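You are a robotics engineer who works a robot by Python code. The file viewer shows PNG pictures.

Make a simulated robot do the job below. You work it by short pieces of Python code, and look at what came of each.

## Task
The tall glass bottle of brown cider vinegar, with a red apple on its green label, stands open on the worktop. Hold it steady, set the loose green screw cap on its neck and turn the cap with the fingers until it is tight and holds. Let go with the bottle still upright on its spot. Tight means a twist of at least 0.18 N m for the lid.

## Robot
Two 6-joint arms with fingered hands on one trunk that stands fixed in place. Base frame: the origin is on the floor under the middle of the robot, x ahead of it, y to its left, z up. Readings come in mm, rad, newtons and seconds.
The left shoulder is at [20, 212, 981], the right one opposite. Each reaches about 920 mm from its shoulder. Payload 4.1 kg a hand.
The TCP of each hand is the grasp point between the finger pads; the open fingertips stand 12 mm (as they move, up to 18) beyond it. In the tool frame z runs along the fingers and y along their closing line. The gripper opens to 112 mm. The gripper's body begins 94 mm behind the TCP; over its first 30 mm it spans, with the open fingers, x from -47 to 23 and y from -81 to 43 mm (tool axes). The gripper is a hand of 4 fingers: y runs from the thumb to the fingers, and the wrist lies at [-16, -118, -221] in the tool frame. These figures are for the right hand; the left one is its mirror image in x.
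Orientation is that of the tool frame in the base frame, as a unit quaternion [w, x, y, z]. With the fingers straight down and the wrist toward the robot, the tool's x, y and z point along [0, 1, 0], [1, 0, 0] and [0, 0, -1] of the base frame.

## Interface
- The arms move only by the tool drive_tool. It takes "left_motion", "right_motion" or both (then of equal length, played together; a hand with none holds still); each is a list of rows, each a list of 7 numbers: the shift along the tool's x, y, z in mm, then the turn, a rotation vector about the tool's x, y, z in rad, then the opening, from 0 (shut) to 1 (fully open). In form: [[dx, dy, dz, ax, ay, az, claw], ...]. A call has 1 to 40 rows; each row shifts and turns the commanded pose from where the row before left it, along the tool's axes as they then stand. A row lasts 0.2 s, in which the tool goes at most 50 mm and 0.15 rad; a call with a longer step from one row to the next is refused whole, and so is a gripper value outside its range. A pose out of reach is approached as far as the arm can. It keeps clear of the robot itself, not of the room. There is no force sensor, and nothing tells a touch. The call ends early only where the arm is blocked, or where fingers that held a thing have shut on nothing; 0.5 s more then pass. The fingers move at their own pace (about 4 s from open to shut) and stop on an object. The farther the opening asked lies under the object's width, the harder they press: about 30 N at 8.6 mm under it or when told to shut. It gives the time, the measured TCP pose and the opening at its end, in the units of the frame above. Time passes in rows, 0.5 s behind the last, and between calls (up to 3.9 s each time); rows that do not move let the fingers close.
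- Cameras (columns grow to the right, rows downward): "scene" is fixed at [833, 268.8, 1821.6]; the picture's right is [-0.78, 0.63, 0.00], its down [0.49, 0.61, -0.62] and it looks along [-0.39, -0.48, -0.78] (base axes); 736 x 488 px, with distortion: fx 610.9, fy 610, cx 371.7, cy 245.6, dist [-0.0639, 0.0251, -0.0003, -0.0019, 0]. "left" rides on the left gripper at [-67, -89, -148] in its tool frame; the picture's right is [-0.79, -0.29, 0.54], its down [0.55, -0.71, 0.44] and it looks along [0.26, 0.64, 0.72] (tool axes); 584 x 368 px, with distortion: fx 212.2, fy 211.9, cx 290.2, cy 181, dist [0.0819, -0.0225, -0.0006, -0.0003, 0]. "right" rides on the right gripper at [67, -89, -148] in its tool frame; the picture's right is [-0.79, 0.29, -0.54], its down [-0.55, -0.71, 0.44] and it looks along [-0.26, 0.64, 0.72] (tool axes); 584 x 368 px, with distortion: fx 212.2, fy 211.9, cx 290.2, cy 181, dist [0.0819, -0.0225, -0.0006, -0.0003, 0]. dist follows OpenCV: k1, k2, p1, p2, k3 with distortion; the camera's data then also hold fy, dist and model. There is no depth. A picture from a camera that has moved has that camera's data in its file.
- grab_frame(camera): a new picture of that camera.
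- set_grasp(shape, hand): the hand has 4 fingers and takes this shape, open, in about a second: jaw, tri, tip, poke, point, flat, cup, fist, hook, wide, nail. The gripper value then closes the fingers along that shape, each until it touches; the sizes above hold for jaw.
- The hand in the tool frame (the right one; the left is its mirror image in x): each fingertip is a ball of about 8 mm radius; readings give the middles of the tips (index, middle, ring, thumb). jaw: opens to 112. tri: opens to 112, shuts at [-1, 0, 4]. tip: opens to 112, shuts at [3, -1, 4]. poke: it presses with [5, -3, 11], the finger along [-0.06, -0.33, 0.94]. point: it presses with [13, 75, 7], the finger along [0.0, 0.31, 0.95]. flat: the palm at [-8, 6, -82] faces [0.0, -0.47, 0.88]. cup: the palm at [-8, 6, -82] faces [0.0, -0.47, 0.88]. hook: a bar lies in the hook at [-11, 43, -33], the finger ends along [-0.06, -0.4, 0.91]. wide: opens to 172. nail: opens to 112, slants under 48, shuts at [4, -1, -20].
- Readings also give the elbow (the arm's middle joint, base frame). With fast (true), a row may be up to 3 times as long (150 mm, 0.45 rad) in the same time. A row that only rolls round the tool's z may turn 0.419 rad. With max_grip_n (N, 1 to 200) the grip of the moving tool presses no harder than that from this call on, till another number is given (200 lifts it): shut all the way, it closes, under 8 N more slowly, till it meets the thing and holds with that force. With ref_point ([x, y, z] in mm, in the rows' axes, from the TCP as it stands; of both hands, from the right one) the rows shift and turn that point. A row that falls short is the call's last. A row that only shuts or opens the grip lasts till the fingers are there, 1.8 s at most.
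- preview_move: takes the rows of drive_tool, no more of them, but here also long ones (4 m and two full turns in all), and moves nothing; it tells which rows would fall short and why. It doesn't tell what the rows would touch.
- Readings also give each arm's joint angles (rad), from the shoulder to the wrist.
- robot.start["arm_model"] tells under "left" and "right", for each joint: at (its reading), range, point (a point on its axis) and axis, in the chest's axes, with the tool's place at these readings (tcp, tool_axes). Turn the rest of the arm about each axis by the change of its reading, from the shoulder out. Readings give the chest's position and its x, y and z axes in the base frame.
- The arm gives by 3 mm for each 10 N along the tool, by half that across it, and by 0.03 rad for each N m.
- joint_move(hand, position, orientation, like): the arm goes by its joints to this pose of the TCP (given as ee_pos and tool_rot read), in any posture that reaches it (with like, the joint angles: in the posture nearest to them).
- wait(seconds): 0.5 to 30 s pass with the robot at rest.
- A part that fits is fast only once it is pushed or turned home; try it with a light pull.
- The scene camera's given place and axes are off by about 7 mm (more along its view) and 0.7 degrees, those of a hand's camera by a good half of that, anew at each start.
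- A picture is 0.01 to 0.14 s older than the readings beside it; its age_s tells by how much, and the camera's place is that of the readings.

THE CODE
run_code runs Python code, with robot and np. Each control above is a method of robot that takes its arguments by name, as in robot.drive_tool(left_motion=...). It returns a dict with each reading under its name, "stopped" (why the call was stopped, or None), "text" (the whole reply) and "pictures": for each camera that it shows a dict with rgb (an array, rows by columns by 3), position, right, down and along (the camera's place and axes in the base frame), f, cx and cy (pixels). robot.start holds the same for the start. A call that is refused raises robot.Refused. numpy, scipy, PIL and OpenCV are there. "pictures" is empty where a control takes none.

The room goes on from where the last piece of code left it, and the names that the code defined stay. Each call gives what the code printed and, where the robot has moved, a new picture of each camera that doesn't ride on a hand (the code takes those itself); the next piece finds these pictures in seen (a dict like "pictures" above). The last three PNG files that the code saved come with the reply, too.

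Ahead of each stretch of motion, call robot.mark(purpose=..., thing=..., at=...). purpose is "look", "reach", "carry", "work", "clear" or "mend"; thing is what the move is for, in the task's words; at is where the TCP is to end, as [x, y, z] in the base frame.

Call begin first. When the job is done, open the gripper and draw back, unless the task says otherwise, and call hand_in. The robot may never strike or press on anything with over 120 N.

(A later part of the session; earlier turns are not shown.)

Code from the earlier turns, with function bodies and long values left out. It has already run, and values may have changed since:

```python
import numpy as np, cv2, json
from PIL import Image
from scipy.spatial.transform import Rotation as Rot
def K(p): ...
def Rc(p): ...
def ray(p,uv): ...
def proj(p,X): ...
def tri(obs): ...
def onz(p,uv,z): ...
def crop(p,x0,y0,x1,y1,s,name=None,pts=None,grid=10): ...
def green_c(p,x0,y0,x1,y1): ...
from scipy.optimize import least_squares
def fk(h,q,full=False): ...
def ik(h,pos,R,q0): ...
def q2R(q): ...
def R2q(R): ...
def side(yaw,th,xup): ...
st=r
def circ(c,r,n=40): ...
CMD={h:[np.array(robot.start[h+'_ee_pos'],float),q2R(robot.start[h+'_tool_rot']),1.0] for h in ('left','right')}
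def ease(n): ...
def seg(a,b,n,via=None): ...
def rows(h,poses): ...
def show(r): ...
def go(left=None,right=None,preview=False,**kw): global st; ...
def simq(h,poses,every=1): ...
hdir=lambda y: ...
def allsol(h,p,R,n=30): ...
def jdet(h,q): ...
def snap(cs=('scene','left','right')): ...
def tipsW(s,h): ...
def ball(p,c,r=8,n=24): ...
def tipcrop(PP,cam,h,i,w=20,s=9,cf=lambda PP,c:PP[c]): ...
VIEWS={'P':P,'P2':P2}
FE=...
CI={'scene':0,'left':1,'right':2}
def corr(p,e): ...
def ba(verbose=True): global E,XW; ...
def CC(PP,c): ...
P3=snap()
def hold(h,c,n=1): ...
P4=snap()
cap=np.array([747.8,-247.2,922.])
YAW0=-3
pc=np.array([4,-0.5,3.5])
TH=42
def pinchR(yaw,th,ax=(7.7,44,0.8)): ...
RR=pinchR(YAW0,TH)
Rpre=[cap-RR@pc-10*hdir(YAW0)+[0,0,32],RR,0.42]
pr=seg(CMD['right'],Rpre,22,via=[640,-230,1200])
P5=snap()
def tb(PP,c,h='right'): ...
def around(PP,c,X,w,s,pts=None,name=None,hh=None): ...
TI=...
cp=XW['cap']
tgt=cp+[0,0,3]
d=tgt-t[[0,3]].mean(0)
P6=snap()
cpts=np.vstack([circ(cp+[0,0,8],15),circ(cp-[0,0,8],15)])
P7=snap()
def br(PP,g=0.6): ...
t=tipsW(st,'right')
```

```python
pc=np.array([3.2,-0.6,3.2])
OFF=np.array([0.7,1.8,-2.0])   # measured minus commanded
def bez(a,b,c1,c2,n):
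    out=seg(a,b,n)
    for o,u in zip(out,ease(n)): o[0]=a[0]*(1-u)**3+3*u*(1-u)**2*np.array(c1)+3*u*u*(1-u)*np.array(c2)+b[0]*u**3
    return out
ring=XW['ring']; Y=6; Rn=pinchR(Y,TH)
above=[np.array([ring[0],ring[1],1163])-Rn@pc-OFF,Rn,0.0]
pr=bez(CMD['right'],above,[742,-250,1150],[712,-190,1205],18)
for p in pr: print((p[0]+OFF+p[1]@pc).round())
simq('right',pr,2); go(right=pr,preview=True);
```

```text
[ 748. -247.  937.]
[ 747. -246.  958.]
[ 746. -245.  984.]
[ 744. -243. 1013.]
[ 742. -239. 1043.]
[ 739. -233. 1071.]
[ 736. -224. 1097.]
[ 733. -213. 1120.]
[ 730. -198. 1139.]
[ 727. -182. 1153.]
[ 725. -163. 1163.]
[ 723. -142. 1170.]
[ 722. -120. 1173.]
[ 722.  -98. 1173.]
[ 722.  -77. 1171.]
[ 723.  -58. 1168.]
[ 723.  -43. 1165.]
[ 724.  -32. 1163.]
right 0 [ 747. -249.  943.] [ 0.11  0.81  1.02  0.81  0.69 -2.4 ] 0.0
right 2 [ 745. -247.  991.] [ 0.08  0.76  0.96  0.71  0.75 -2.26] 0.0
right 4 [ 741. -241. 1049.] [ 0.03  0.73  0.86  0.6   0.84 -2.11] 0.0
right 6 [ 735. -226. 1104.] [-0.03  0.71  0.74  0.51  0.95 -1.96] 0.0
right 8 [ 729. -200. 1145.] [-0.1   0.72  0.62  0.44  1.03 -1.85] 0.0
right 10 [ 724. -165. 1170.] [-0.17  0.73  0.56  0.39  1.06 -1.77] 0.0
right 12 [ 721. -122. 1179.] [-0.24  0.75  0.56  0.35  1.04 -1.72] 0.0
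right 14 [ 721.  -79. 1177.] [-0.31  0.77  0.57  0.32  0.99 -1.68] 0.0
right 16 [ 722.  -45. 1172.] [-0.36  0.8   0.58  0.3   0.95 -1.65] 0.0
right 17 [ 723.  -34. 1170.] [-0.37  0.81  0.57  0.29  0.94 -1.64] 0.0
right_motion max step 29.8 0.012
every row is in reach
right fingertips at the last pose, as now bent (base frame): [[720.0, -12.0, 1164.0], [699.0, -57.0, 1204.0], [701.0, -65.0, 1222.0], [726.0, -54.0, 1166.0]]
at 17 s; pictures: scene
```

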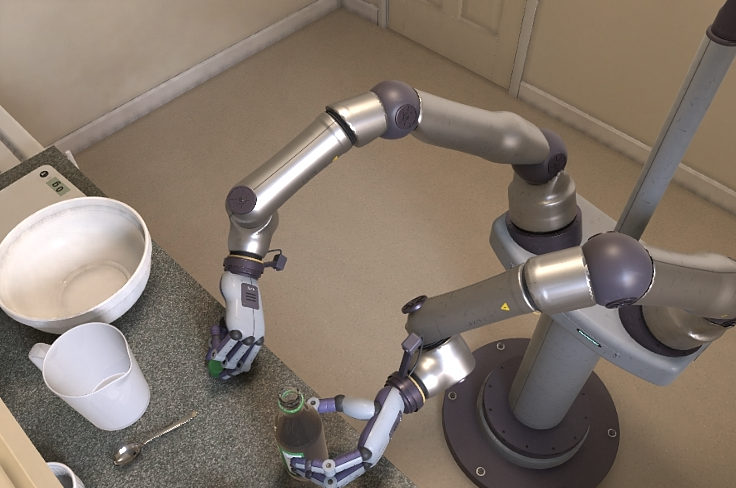

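```python
robot.mark(purpose="carry",thing="green screw cap",at=[723,-32,1146])
go(right=pr)
P8=snap()
t=tipsW(st,'right'); m=t[[0,3]].mean(0); print(t[[0,3]],m)
npts=np.vstack([circ(ring,15.5),circ(ring+[0,0,17],12.5)])
cpts=np.vstack([circ(m+[0,0,7],15),circ(m-[0,0,9.5],15)])
around(br(P8,.8),'right',ring+[0,0,22],55,9,np.vstack([cpts,npts]),'a.png');around(br(P8,.8),'left',ring+[0,0,22],60,8,np.vstack([cpts,npts]),'b.png');around(P8,'scene',ring+[0,0,22],40,10,np.vstack([cpts,npts]),'c.png');
```

```text
t 21.0 stopped None
left pos [ 724.9  -31.2 1003.1] err [-1.1  2.4  0.1] rot err [ 0.001 -0.002 -0.002] w 55.9
    tips [[-8.9, 35.4, 4.9], [10.9, 36.2, 3.6], [31.5, 35.4, 0.1], [0.2, -38.6, 3.0]] q [-0.518, 1.019, 0.0, 1.515, 0.635, -1.073, 0.873]
right pos [ 722.5  -32.9 1169.2] err [-0.6  1.1 -0.4] rot err [0.002 0.001 0.003] w 26.0
    tips [[7.6, 19.1, 4.0], [-10.4, -19.6, -55.3], [-28.2, -23.3, -63.2], [-0.2, -22.5, 2.7]] q [-0.37, 0.813, 0.0, 0.572, 0.295, 0.941, -1.642]
[[ 720.232  -12.821 1163.698]
 [ 724.705  -54.924 1164.338]] [ 722.468  -33.873 1164.018]
at 21 s; pictures: scene, a.png, b.png, c.png
```

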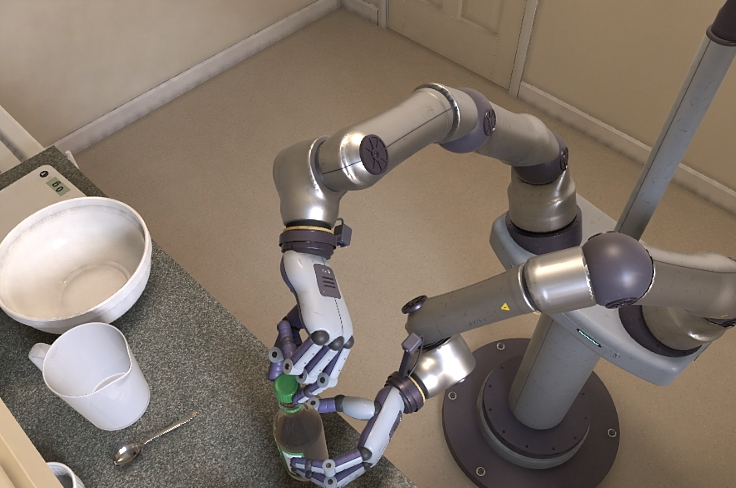

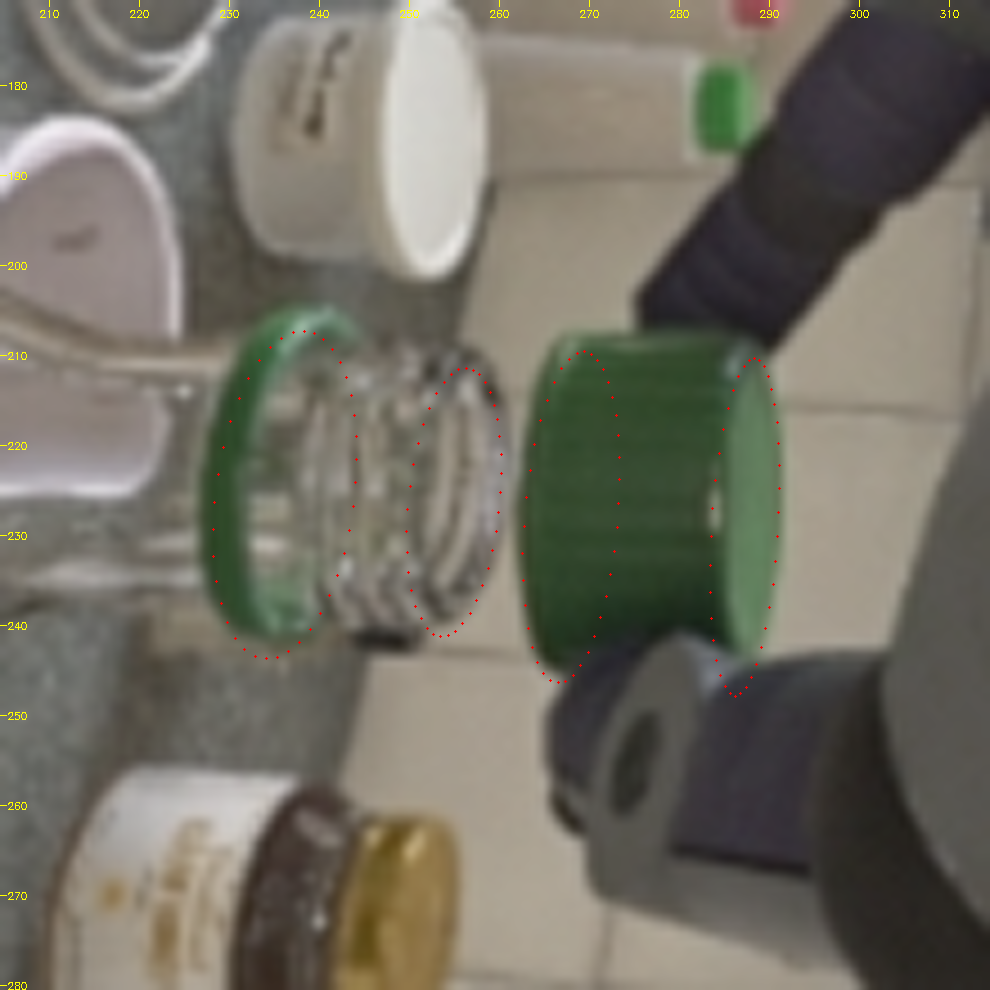

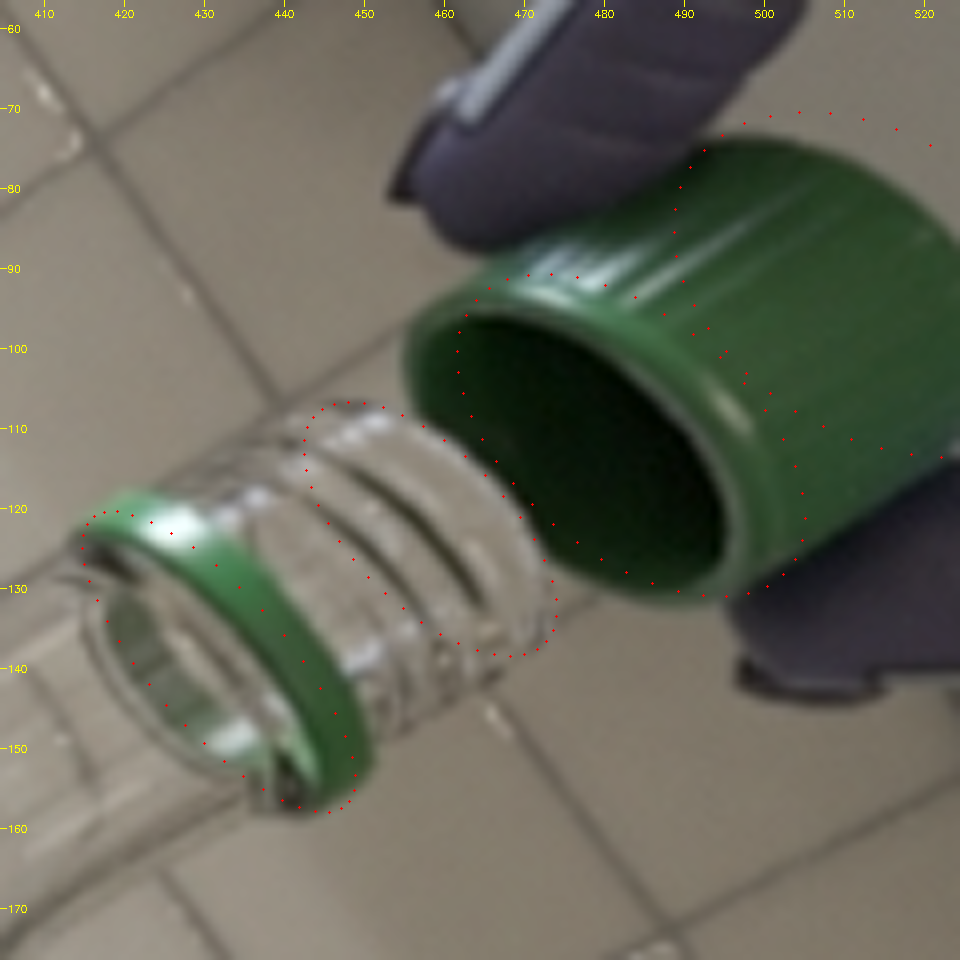

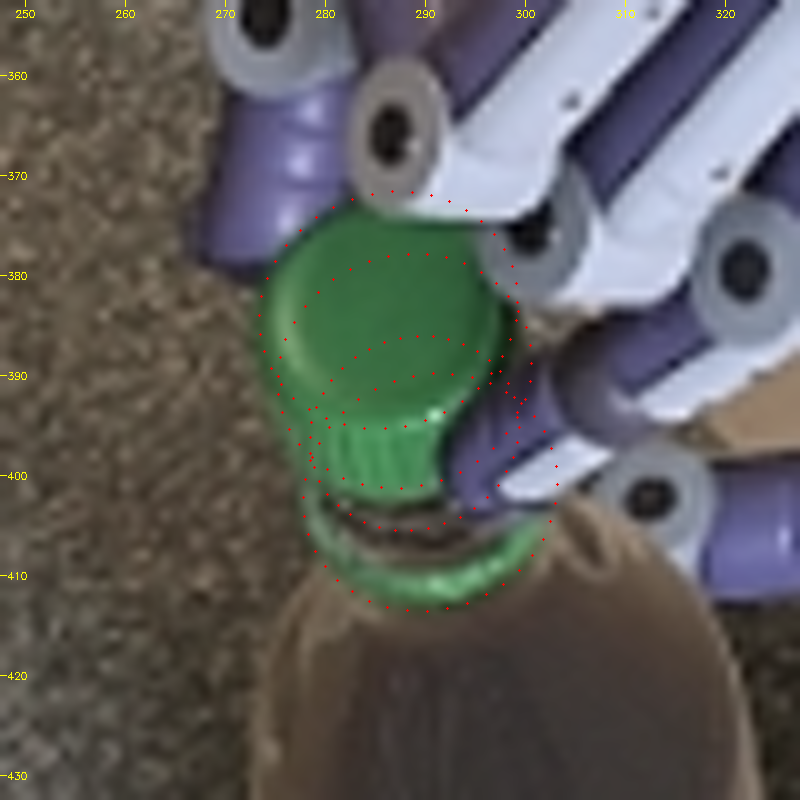

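```python
from scipy.spatial import ConvexHull
def cpx(pts,x0,y0,s): return np.array(pts,float)/s+[x0-.5,y0-.5]
def hull_d(uv,q):
    eq=ConvexHull(uv).equations; return (q@eq[:,:2].T+eq[:,2]).max(1)
def capmodel(c,tl,r,h):
    Rt=Rot.from_rotvec([tl[0],tl[1],0]).as_matrix()
    prof=[(r-.3,0),(r,0.5),(r,h-1.6),(r-.5,h-.5),(r-1.6,h)]
    return np.vstack([circ([0,0,z],rr,72) for rr,z in prof])@Rt.T+c,Rt
oc={'left':cpx([(405,360),(420,310),(460,280),(415,410),(560,567),(620,595),(680,604),(720,597),(540,237),(620,200),(690,153),(750,135),(820,148),(900,185),(950,235),(800,553)],405,57,8),
'right':cpx([(519,520),(525,430),(540,370),(565,336),(620,330),(700,332),(750,338),(772,380),(783,470),(780,560),(765,635),(522,590),(535,650),(555,670)],205,171,9),
'scene':cpx([(258,320),(272,265),(305,225),(345,205),(265,370),(285,430),(310,470),(350,495),(400,502),(440,495),(522,330)],248,353,10)}
oi=cpx([(430,370),(450,325),(490,316),(560,332),(630,378),(690,445),(722,510),(722,565)],405,57,8)
ot=cpx([(722,500),(728,410),(724,590)],205,171,9)
org={'right':cpx([(198,520),(207,440),(235,365),(275,318),(310,305),(345,315),(205,580),(230,625),(270,640)],205,171,9),
'left':cpx([(70,545),(95,507),(135,490),(200,513),(280,580),(345,675),(372,765),(360,790),(320,812),(290,815)],405,57,8),
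'scene':cpx([(303,490),(315,545),(350,585),(410,607),(470,598),(520,565),(550,525)],248,353,10)}
cams={c:CC(P8,c) for c in CI}
def f(x):
    M,Rt=capmodel(x[:3],x[3:5],x[5],x[6]); rc=x[7:10]
    G=np.vstack([circ(rc+[0,0,z],x[10],72) for z in (-x[11]/2,x[11]/2)]); out=[x[13:22]/1.0]
    for c,i in CI.items():
        p=dict(cams[c]); p['position']=p['position']+x[13+3*i:16+3*i]
        out+= [hull_d(proj(p,M),oc[c])/.4,hull_d(proj(p,G),org[c])/.4]
        if c=='left': out.append(hull_d(proj(p,circ([0,0,0],x[12],72)@Rt.T+x[:3]),oi)/.6)
        if c=='right': out.append(hull_d(proj(p,circ([0,0,x[6]-.3],x[5]-.9,72)@Rt.T+x[:3]),ot)/.6)
    return np.concatenate(out)
s=least_squares(f,np.r_[m-[0,0,10],0,0,15,16.5,ring,15.5,3.5,13,np.zeros(9)],diff_step=None,x_scale=np.r_[1,1,1,.02,.02,np.ones(17)])
x=s.x; sd=np.sqrt(np.diag(np.linalg.inv(s.jac.T@s.jac)))
print('cap bottom',x[:3],'tilt deg',np.degrees(x[3:5]),np.degrees(sd[3:5]),'r,h',x[5:7],'ring',x[7:12],'inner',x[12],'cam',x[13:],s.cost)
print('cap-ring',x[:3]-x[7:10]); FIT8=x.copy()
```

```text
cap bottom [ 723.505  -33.345 1153.635] tilt deg [-1.342 -0.671] [0.433 0.428] r,h [15.349 17.729] ring [ 723.4    -31.996 1126.49    15.581    3.521] inner 13.555128248849572 cam [ 0.095  0.3   -0.18  -2.636 -0.145  0.58   2.54  -0.155 -0.4  ] 52.384656030897446
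cap-ring [ 0.106 -1.349 27.145]
at 21 s; pictures: none, as the robot has not moved
```

```python
Rm=q2R(st['right_tool_rot']); a_t=Rm.T@(m+[0.6,0.6,0]-st['right_ee_pos']); print(a_t)
A0=CMD['right'][0]+CMD['right'][1]@a_t
Rlev=Rot.from_rotvec([-x[3],-x[4],0]).as_matrix()@CMD['right'][1]   # level cap at heading 6
AX=A0+[0.0,1.1,0]; print(A0,AX)
def cappose(yaw,dz,c=0.0,dxy=(0,0)):
    Rr=Rot.from_euler('z',yaw-6,degrees=True).as_matrix()@Rlev
    return [AX+[dxy[0],dxy[1],dz]-Rr@a_t,Rr,c]
pr=[cappose(7.5,-1.5,0,(0,-.6)),cappose(9.5,-4),cappose(11,-7),cappose(12,-10),cappose(12,-13),cappose(12,-16)]
simq('right',pr); r=go(right=pr,preview=True)
assert 'every row' in r['text']
go(right=pr)
def look(name=None):
    PP=snap(); t=tipsW(st,'right'); print('tips',t[[0,3]].round(1).tolist(),'mid',t[[0,3]].mean(0).round(1))
    a=around(br(PP,.75),'right',ring+[0,0,12],45,8); b=crop(br(PP,.75)['left'],395,75,535,165,8); c=crop(PP['scene'],250,355,340,445,8)
    Image.fromarray(np.hstack([np.rot90(a),c])).save('a.png'); Image.fromarray(b).save('b.png'); return PP
P9=look()
```

```text
[ 3.355 -1.108  3.851]
[ 723.719  -34.356 1164.38 ] [ 723.719  -33.256 1164.38 ]
right 0 [ 723.  -34. 1168.] [-0.35  0.84  0.51  0.34  1.   -1.66] 0.0
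right 1 [ 723.  -33. 1166.] [-0.34  0.87  0.45  0.37  1.06 -1.69] 0.0
right 2 [ 723.  -33. 1163.] [-0.33  0.89  0.4   0.39  1.1  -1.71] 0.0
right 3 [ 723.  -33. 1160.] [-0.32  0.91  0.37  0.4   1.12 -1.72] 0.0
right 4 [ 723.  -33. 1157.] [-0.32  0.89  0.41  0.41  1.1  -1.74] 0.0
right 5 [ 723.  -33. 1154.] [-0.32  0.88  0.44  0.42  1.09 -1.75] 0.0
right_motion max step 3.0 0.037
every row is in reach
right fingertips at the last pose, as now bent (base frame): [[718.0, -12.0, 1148.0], [693.0, -63.0, 1196.0], [700.0, -69.0, 1213.0], [727.0, -53.0, 1148.0]]
t 22.6 stopped None
left pos [ 724.9  -31.2 1003.1] err [-1.1  2.4  0.1] rot err [ 0.001 -0.002 -0.002] w 55.9
    tips [[-8.9, 35.4, 4.9], [11.9, 35.1, 3.8], [31.7, 34.9, -0.3], [0.2, -38.6, 3.0]] q [-0.518, 1.019, 0.0, 1.515, 0.635, -1.073, 0.873]
right pos [ 723.   -33.1 1151.6] err [-0.2 -0.1 -2. ] rot err [ 0.004 -0.003 -0.006] w 25.9
    tips [[8.1, 20.4, 4.3], [-10.4, -19.6, -55.3], [-28.2, -23.3, -63.2], [-0.2, -22.5, 2.7]] q [-0.319, 0.864, 0.0, 0.483, 0.419, 1.052, -1.758]
tips [[718.5, -11.9, 1146.3], [727.3, -54.7, 1146.2]] mid [ 722.9  -33.3 1146.2]
at 23 s; pictures: scene, a.png, b.png
```

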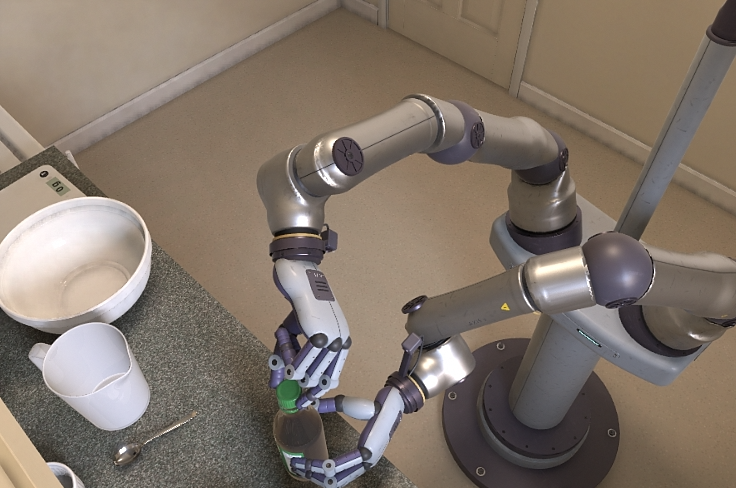

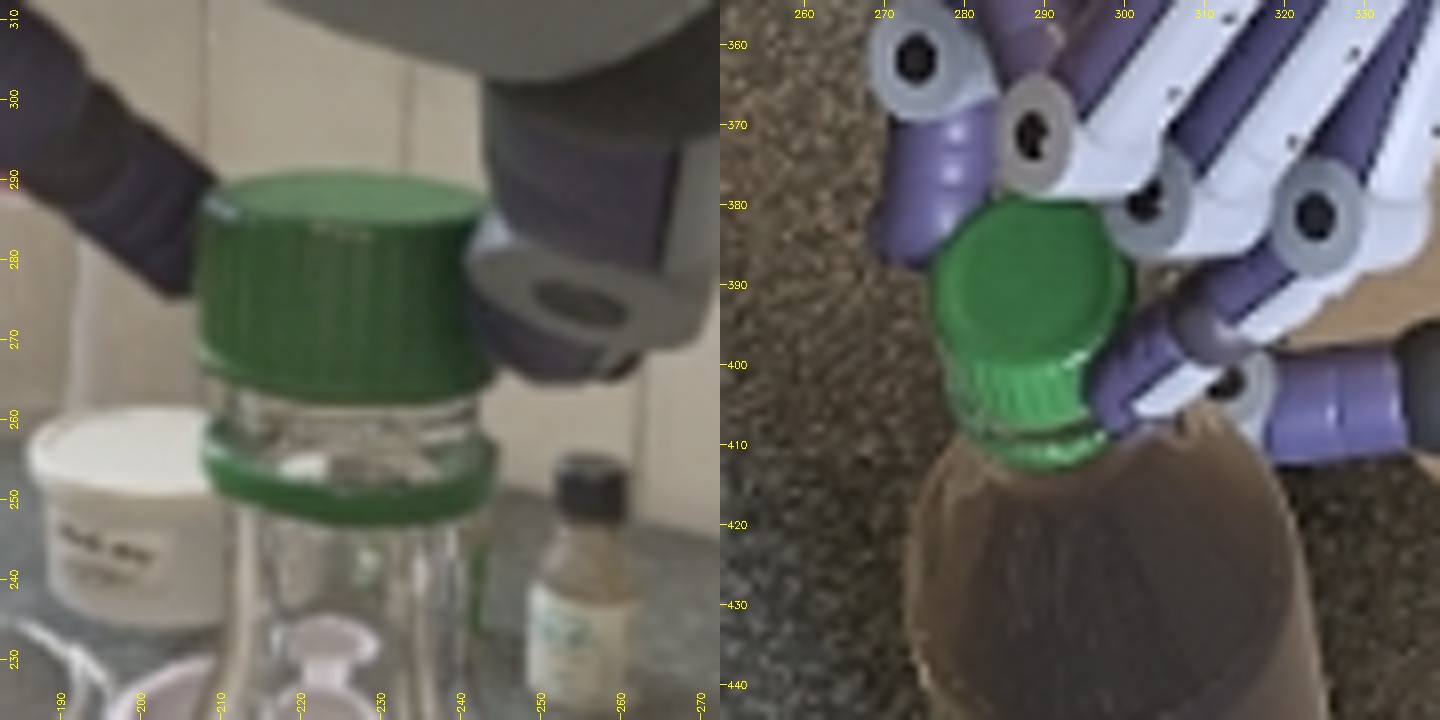

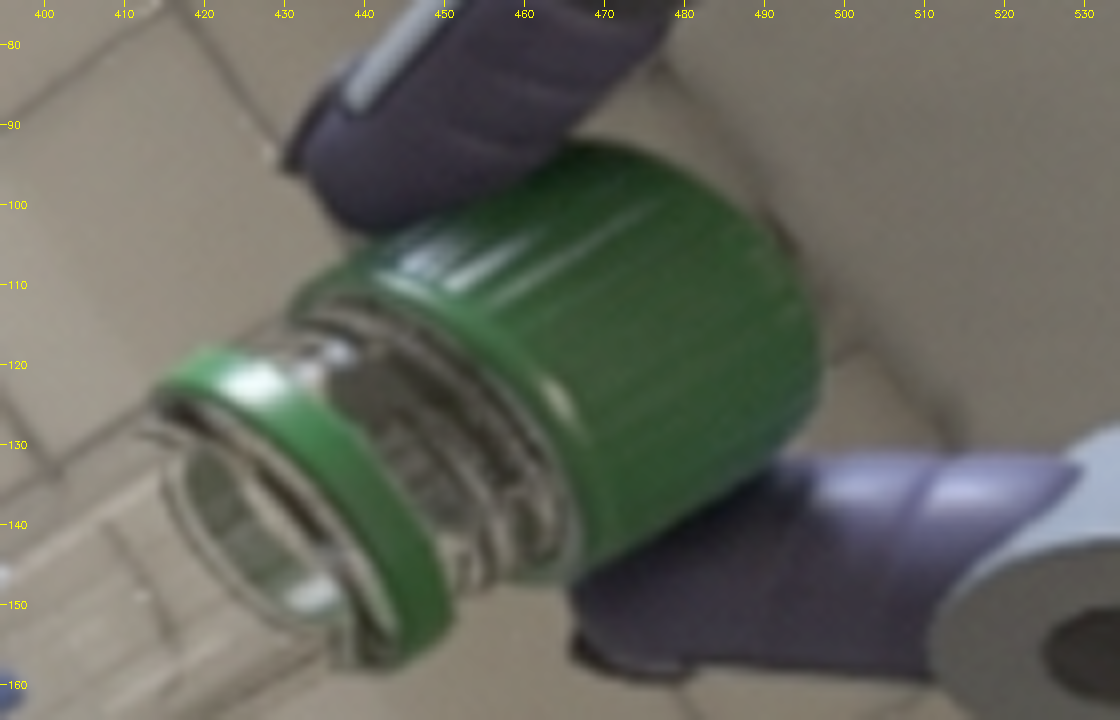

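```python
go(right=[cappose(12,-18),cappose(12,-20),cappose(12,-22)])
P10=look()
def gap(PP):
    a=PP['right']['rgb'].astype(float); g=(a[...,1]-(a[...,0]+a[...,2])/2)/(a.sum(2)/3+1)
    print('u 245..',(g[223:230,245:270].mean(0)*100).round().astype(int).tolist())
gap(P9);gap(P10)
```

```text
t 23.5 stopped None
left pos [ 724.9  -31.1 1003.1] err [-1.1  2.5  0.1] rot err [ 0.001 -0.002 -0.002] w 55.8
    tips [[-8.9, 35.4, 4.9], [10.9, 36.4, 4.7], [31.5, 36.2, -0.1], [0.2, -38.6, 3.0]] q [-0.518, 1.019, 0.0, 1.515, 0.635, -1.073, 0.873]
right pos [ 723.5  -32.8 1146.9] err [ 0.3  0.2 -0.7] rot err [ 0.001 -0.005 -0.005] w 25.9
    tips [[7.9, 18.8, 4.6], [-10.4, -19.6, -55.3], [-28.2, -23.3, -63.2], [-0.2, -22.5, 2.7]] q [-0.318, 0.859, 0.0, 0.511, 0.426, 1.033, -1.772]
tips [[719.5, -13.1, 1141.2], [727.8, -54.4, 1141.6]] mid [ 723.6  -33.7 1141.4]
u 245.. [8, 11, 32, 58, 59, 50, 29, 16, 7, 5, 4, 4, 3, 3, 3, 5, 7, 22, 42, 44, 49, 53, 51, 50, 48]
u 245.. [7, 5, 5, 5, 4, 5, 7, 19, 48, 60, 54, 39, 22, 8, 5, 5, 8, 26, 42, 45, 49, 52, 51, 49, 48]
at 24 s; pictures: scene, a.png, b.png
```

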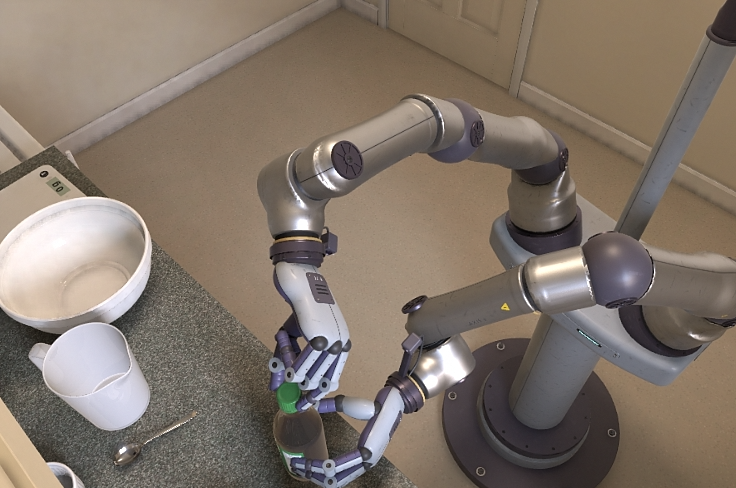

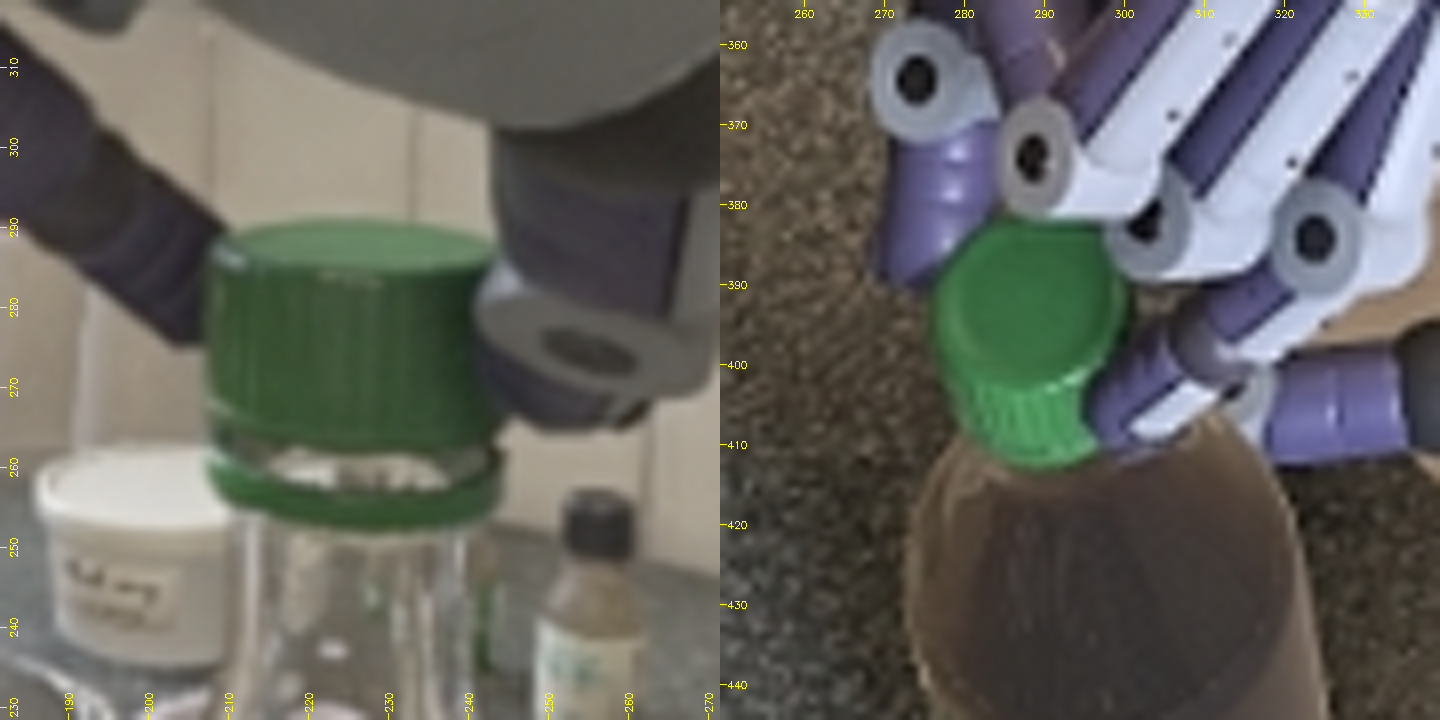

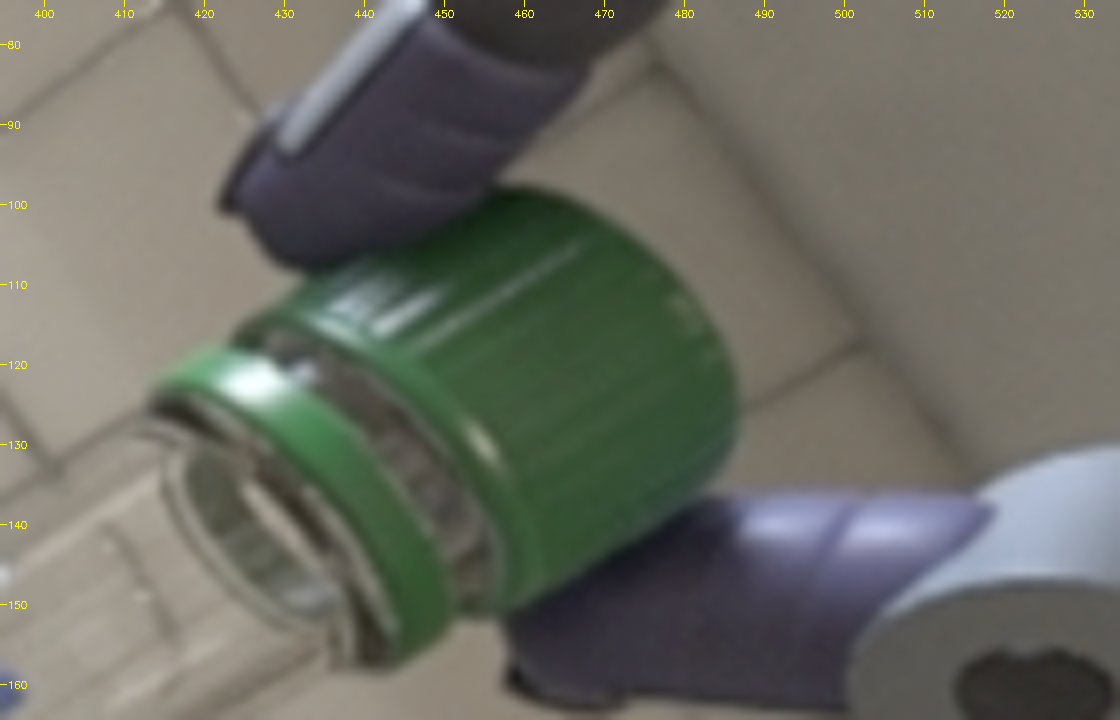

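```python
YS=[9,4,-1,-6,-10,-14,-18,-22,-27,-33,-40,-47,-53,-58,-60]
def stroke(z0,z1,c=0.0,ys=YS): return [cappose(y,z0+(z1-z0)*(12-y)/72,c) for y in ys]
pr=stroke(-22,-22.7); simq('right',pr); r=go(right=pr,preview=True)
assert 'every row' in r['text']
robot.mark(purpose="work",thing="green screw cap",at=pr[-1][0].round().tolist())
go(right=pr)
P11=look(); gap(P11)
```

```text
right 0 [ 723.  -33. 1148.] [-0.33  0.82  0.6   0.39  0.95 -1.74] 0.0
right 1 [ 723.  -33. 1147.] [-0.36  0.77  0.75  0.32  0.8  -1.66] 0.0
right 2 [ 723.  -33. 1147.] [-0.4   0.73  0.86  0.21  0.67 -1.53] 0.0
right 3 [ 723.  -33. 1147.] [-0.43  0.7   0.97  0.06  0.55 -1.36] 0.0
right 4 [ 723.  -33. 1147.] [-0.45  0.68  1.05 -0.1   0.46 -1.17] 0.0
right 5 [ 723.  -33. 1147.] [-0.47  0.67  1.14 -0.33  0.38 -0.91] 0.0
right 6 [ 723.  -33. 1147.] [-0.48  0.66  1.23 -0.62  0.33 -0.59] 0.0
right 7 [ 723.  -33. 1147.] [-0.48  0.66  1.3  -0.93  0.31 -0.25] 0.0
right 8 [ 723.  -33. 1147.] [-0.49  0.66  1.33 -1.2   0.36  0.05] 0.0
right 9 [ 723.  -33. 1147.] [-0.5   0.69  1.32 -1.34  0.45  0.25] 0.0
right 10 [ 724.  -33. 1147.] [-0.54  0.73  1.28 -1.4   0.58  0.37] 0.0
right 11 [ 724.  -33. 1147.] [-0.57  0.78  1.2  -1.41  0.72  0.43] 0.0
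right 12 [ 724.  -33. 1147.] [-0.59  0.84  1.1  -1.4   0.84  0.45] 0.0
right 13 [ 724.  -33. 1147.] [-0.61  0.91  0.99 -1.37  0.95  0.44] 0.0
right 14 [ 724.  -33. 1147.] [-0.62  0.94  0.93 -1.36  0.99  0.43] 0.0
right_motion max step 0.1 0.122
every row is in reach
right fingertips at the last pose, as now bent (base frame): [[741.0, -22.0, 1142.0], [686.0, -14.0, 1189.0], [682.0, -22.0, 1206.0], [705.0, -43.0, 1142.0]]
t 26.9 stopped None
left pos [ 724.8  -31.3 1003.1] err [-1.2  2.3  0.1] rot err [ 0.001 -0.    -0.003] w 55.4
    tips [[-8.9, 35.4, 4.9], [11.5, 35.5, 4.9], [32.3, 36.0, 0.7], [0.2, -38.6, 3.0]] q [-0.518, 1.019, 0.0, 1.515, 0.635, -1.072, 0.873]
right pos [ 722.4  -32.3 1146. ] err [-1.4  0.4 -0.9] rot err [ 0.001  0.001 -0.001] w 25.9
    tips [[8.3, 18.6, 4.8], [-10.4, -19.6, -55.3], [-28.2, -23.3, -63.2], [-0.1, -20.9, 2.7]] q [-0.62, 0.935, 0.0, 0.935, -1.361, 0.988, 0.435]
tips [[739.7, -22.3, 1139.8], [704.6, -42.4, 1140.9]] mid [ 722.2  -32.3 1140.3]
u 245.. [0, 0, 1, 1, 2, 3, 5, 11, 30, 57, 70, 75, 63, 39, 26, 16, 21, 43, 53, 58, 63, 64, 64, 64, 62]
at 27 s; pictures: scene, a.png, b.png
```

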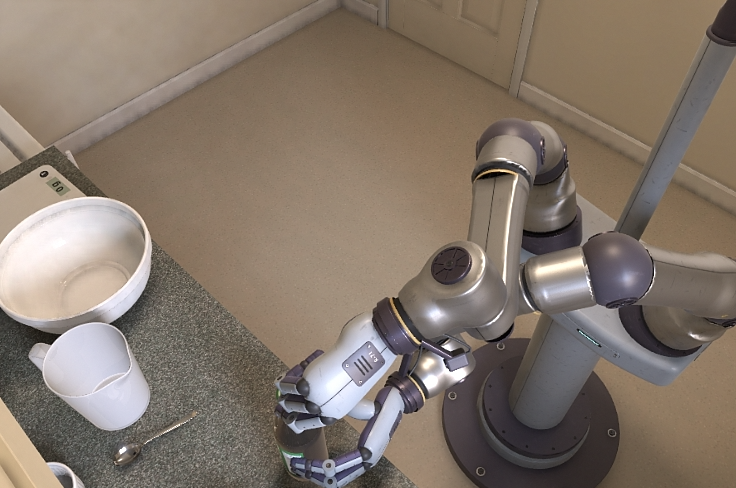

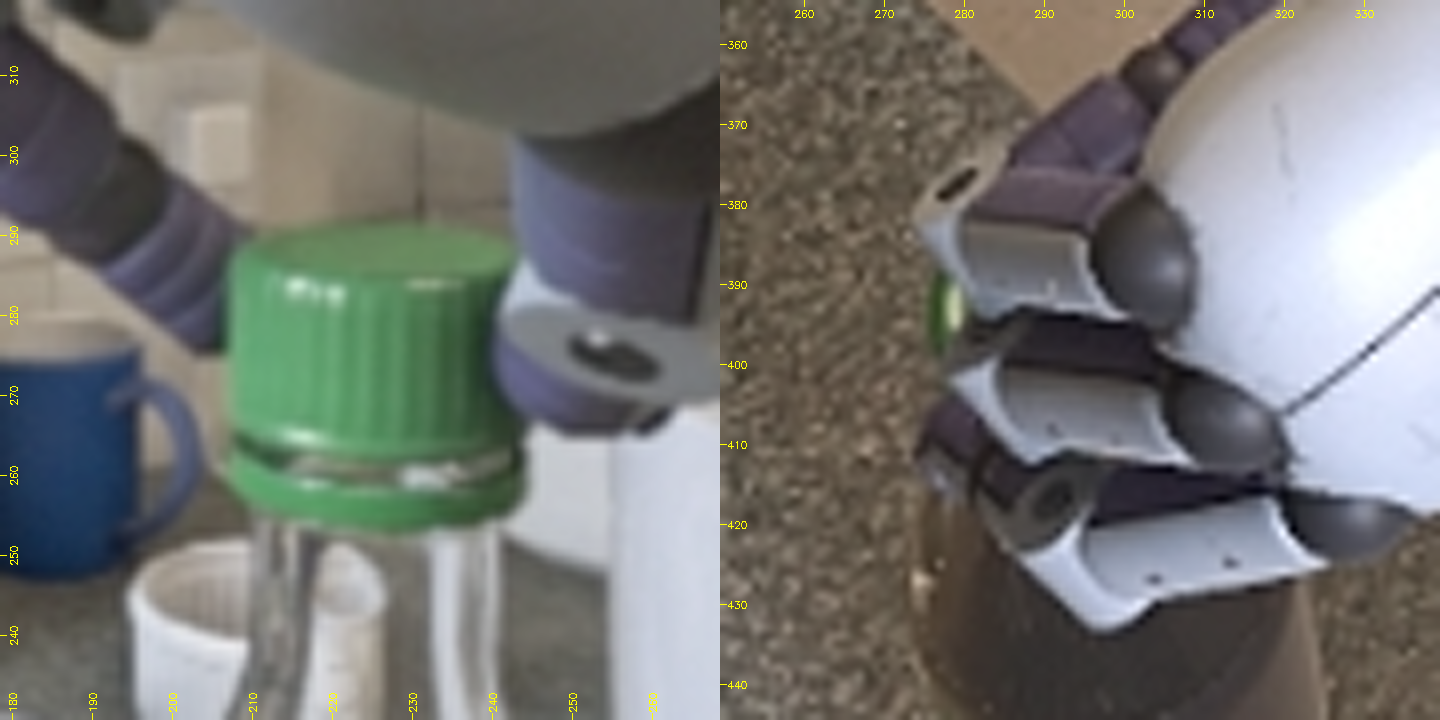

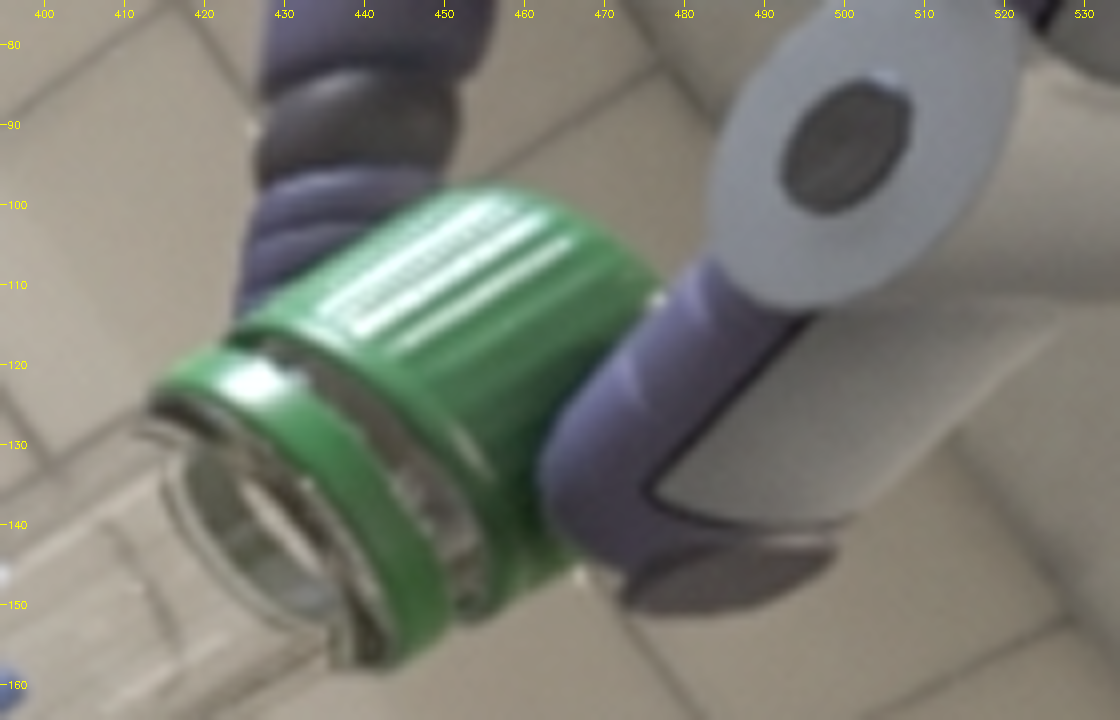

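```python
from scipy.ndimage import map_coordinates
def lgap(PP):
    p=CC(P10,'left'); a=PP['left']['rgb'].astype(float); g=(a[...,1]-(a[...,0]+a[...,2])/2)/(a.sum(2)/3+1)
    zs=np.arange(-4,12,0.1); out=[]
    for az in (160,170,180,190):
        X=ring+15.3*hdir(az)+np.outer(zs,[0,0,1]); uv=proj(p,X); v=map_coordinates(g,[uv[:,1],uv[:,0]],order=1)
        e=zs[1:][np.diff((v>0.22).astype(int))!=0]; out.append(e.round(1).tolist())
    print('edges',out)
for PP in (P9,P10,P11): lgap(PP)
YB=[-56,-48,-40,-32,-25,-19.5,-14,-8,-1,6,10.5,12]
OP=0.37
def regrip(z,force,zprev):
    robot.mark(purpose="work",thing="green screw cap",at=cappose(12,z)[0].round().tolist())
    pr=hold('right',OP,1)+[cappose(y,zprev+(z-zprev)*(y+60)/72,OP) for y in YB]+[cappose(12,z,0.0)]
    return go(right=pr,max_grip_n=force)
r=regrip(-21.2,20,-22.7)
P12a=look(); lgap(P12a)
assert r['stopped'] is None and 22<r['right_gripper_width']<33
r=go(right=stroke(-21.4,-22.6))
P12=look(); lgap(P12)
```

```text
edges [[-2.2, 3.0, 10.5], [-2.1, 2.5, 10.5], [-2.1, 1.9, 11.0], [-2.1, 2.0, 11.1]]
edges [[-2.5, 2.9, 5.7], [-2.2, 2.3, 5.7], [-2.0, 1.9, 5.7], [-2.0, 2.0, 5.2, 7.3, 8.0]]
edges [[-2.6, 2.8, 4.6], [-2.1, 2.5, 4.6], [-2.1, 1.9, 4.7], [-2.1, 1.5, 4.9, 11.7]]
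t 32.3 stopped None
left pos [ 725.   -31.4 1003.1] err [-1.   2.2  0.1] rot err [ 0.005  0.001 -0.003] w 55.4
    tips [[-8.9, 35.4, 4.9], [11.5, 35.5, 4.9], [32.3, 36.0, 0.7], [0.2, -38.6, 3.0]] q [-0.518, 1.019, 0.0, 1.513, 0.637, -1.072, 0.871]
right pos [ 723.2  -33.6 1148.2] err [ 0.  -0.6 -0.2] rot err [ 0.005  0.001 -0.   ] w 24.4
    tips [[8.3, 18.6, 4.8], [-11.3, -20.8, -46.0], [-26.7, -23.7, -55.7], [-1.3, -21.3, 2.6]] q [-0.314, 0.867, 0.0, 0.485, 0.431, 1.056, -1.766]
tips [[719.0, -14.0, 1142.1], [728.1, -54.1, 1143.8]] mid [ 723.5  -34.  1143. ]
edges [[-2.4, 2.7, 4.3], [-2.4, 2.4, 4.4], [-2.2, 1.8, 4.6], [-2.2, 1.8, 4.8, 6.4, 6.9]]
t 35.8 stopped None
left pos [ 725.4  -31.4 1003.1] err [-0.6  2.2  0.1] rot err [ 0.003 -0.001 -0.004] w 55.3
    tips [[-8.6, 34.6, 4.5], [10.5, 34.8, 4.8], [31.9, 34.9, -0.1], [0.2, -38.6, 3.0]] q [-0.518, 1.021, 0.0, 1.513, 0.635, -1.072, 0.871]
right pos [ 723.9  -32.8 1147.9] err [ 0.1 -0.1  0.9] rot err [ 0.007 -0.001 -0.001] w 23.8
    tips [[8.3, 18.6, 4.8], [-10.8, -19.8, -55.0], [-27.6, -24.7, -62.4], [0.0, -21.9, 3.3]] q [-0.618, 0.939, 0.0, 0.925, -1.358, 0.988, 0.429]
tips [[741.2, -22.7, 1141.8], [705.5, -43.6, 1142.0]] mid [ 723.3  -33.1 1141.9]
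edges [[-2.4], [-2.3, 2.8, 3.6], [-2.3, 2.1, 4.1], [-2.2, 1.8, 4.2, 5.7, 6.5]]
at 36 s; pictures: scene, a.png, b.png
```

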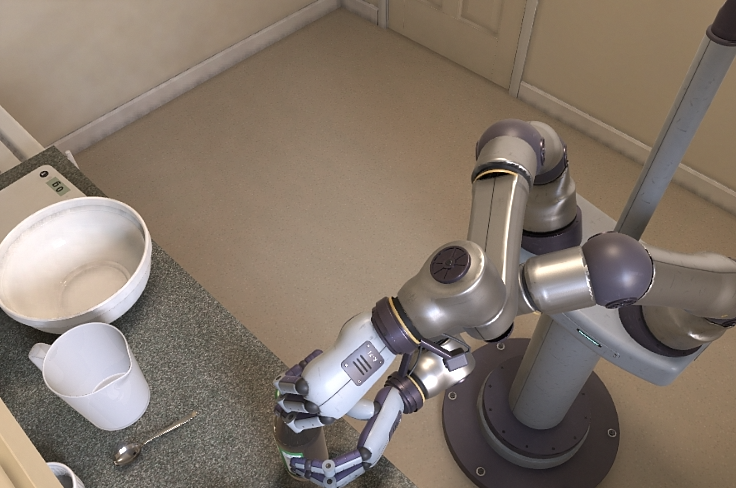

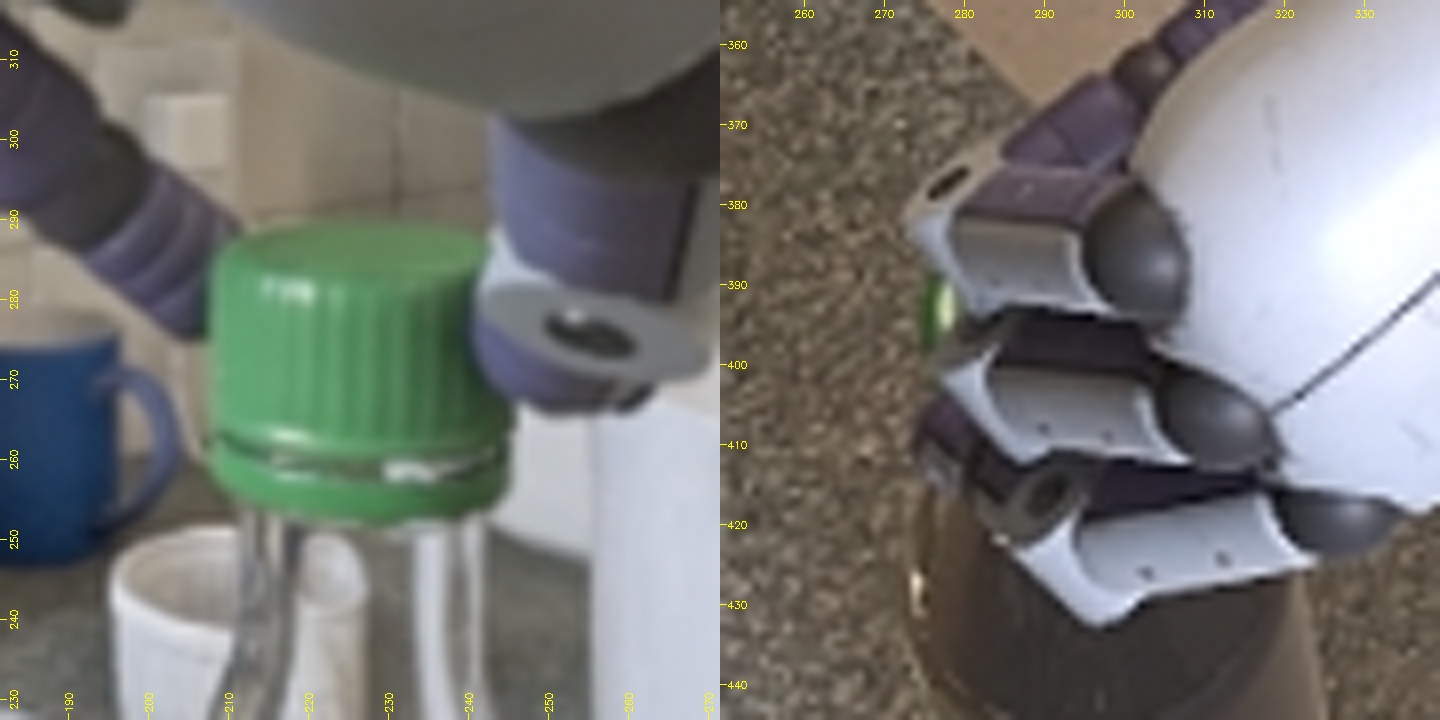

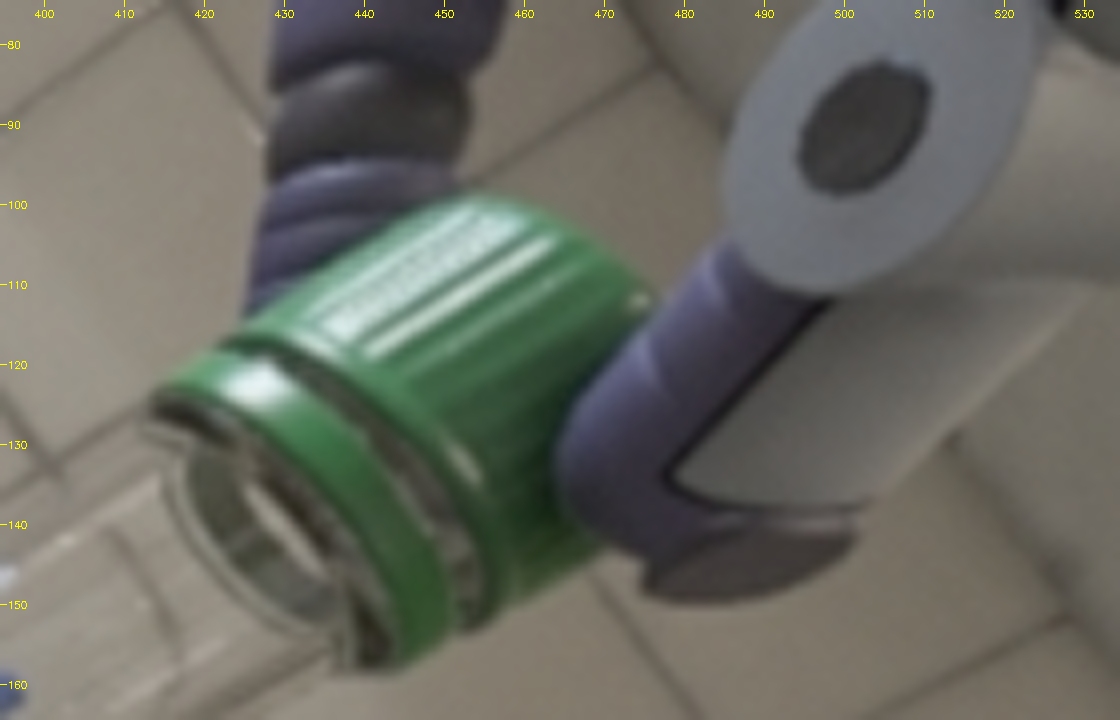

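```python
r=regrip(-23.6,20,-22.6)
P13a=look(); lgap(P13a)
assert r['stopped'] is None and 22<r['right_gripper_width']<33
r=go(right=stroke(-23.6,-24.3))
P13=look(); lgap(P13)
```

```text
t 41.1 stopped None
left pos [ 724.9  -31.2 1003.1] err [-1.1  2.4  0.1] rot err [-0.    -0.    -0.004] w 55.3
    tips [[-8.6, 34.6, 4.5], [10.5, 34.8, 4.8], [31.7, 35.2, -0.3], [0.2, -38.6, 3.0]] q [-0.518, 1.019, 0.0, 1.515, 0.635, -1.073, 0.874]
right pos [ 723.4  -31.6 1144.6] err [ 0.2  1.4 -1.4] rot err [ 0.    -0.004  0.002] w 26.5
    tips [[7.6, 18.9, 4.2], [-10.8, -19.6, -45.1], [-27.2, -24.5, -55.1], [-0.7, -22.7, 3.3]] q [-0.314, 0.862, 0.0, 0.508, 0.431, 1.038, -1.778]
tips [[719.2, -11.9, 1139.4], [728.6, -53.3, 1139.2]] mid [ 723.9  -32.6 1139.3]
edges [[-2.6, 3.0, 3.6], [-2.3, 2.5, 3.7], [-2.1, 2.0, 4.1], [-2.1, 1.8, 4.1, 5.8, 6.5]]
t 44.6 stopped None
left pos [ 725.  -31. 1003.] err [-1.   2.6  0. ] rot err [-0.    -0.001 -0.004] w 54.7
    tips [[-8.6, 34.6, 4.5], [10.5, 34.8, 4.8], [31.7, 35.2, -0.3], [0.2, -38.6, 3.0]] q [-0.517, 1.019, 0.0, 1.515, 0.634, -1.073, 0.874]
right pos [ 724.9  -33.1 1145.4] err [ 1.1 -0.4  0.1] rot err [0.002 0.004 0.001] w 26.6
    tips [[7.6, 18.9, 4.2], [-10.8, -20.3, -55.0], [-28.0, -23.8, -63.5], [0.3, -22.6, 3.0]] q [-0.616, 0.939, 0.0, 0.932, -1.36, 0.984, 0.429]
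tips [[742.3, -23.0, 1140.1], [705.7, -43.8, 1139.5]] mid [ 724.   -33.4 1139.8]
edges [[-2.3], [-2.1], [-2.2, 2.2, 3.1], [-2.2, 1.9, 3.3, 5.0, 5.7]]
at 45 s; pictures: scene, a.png, b.png
```

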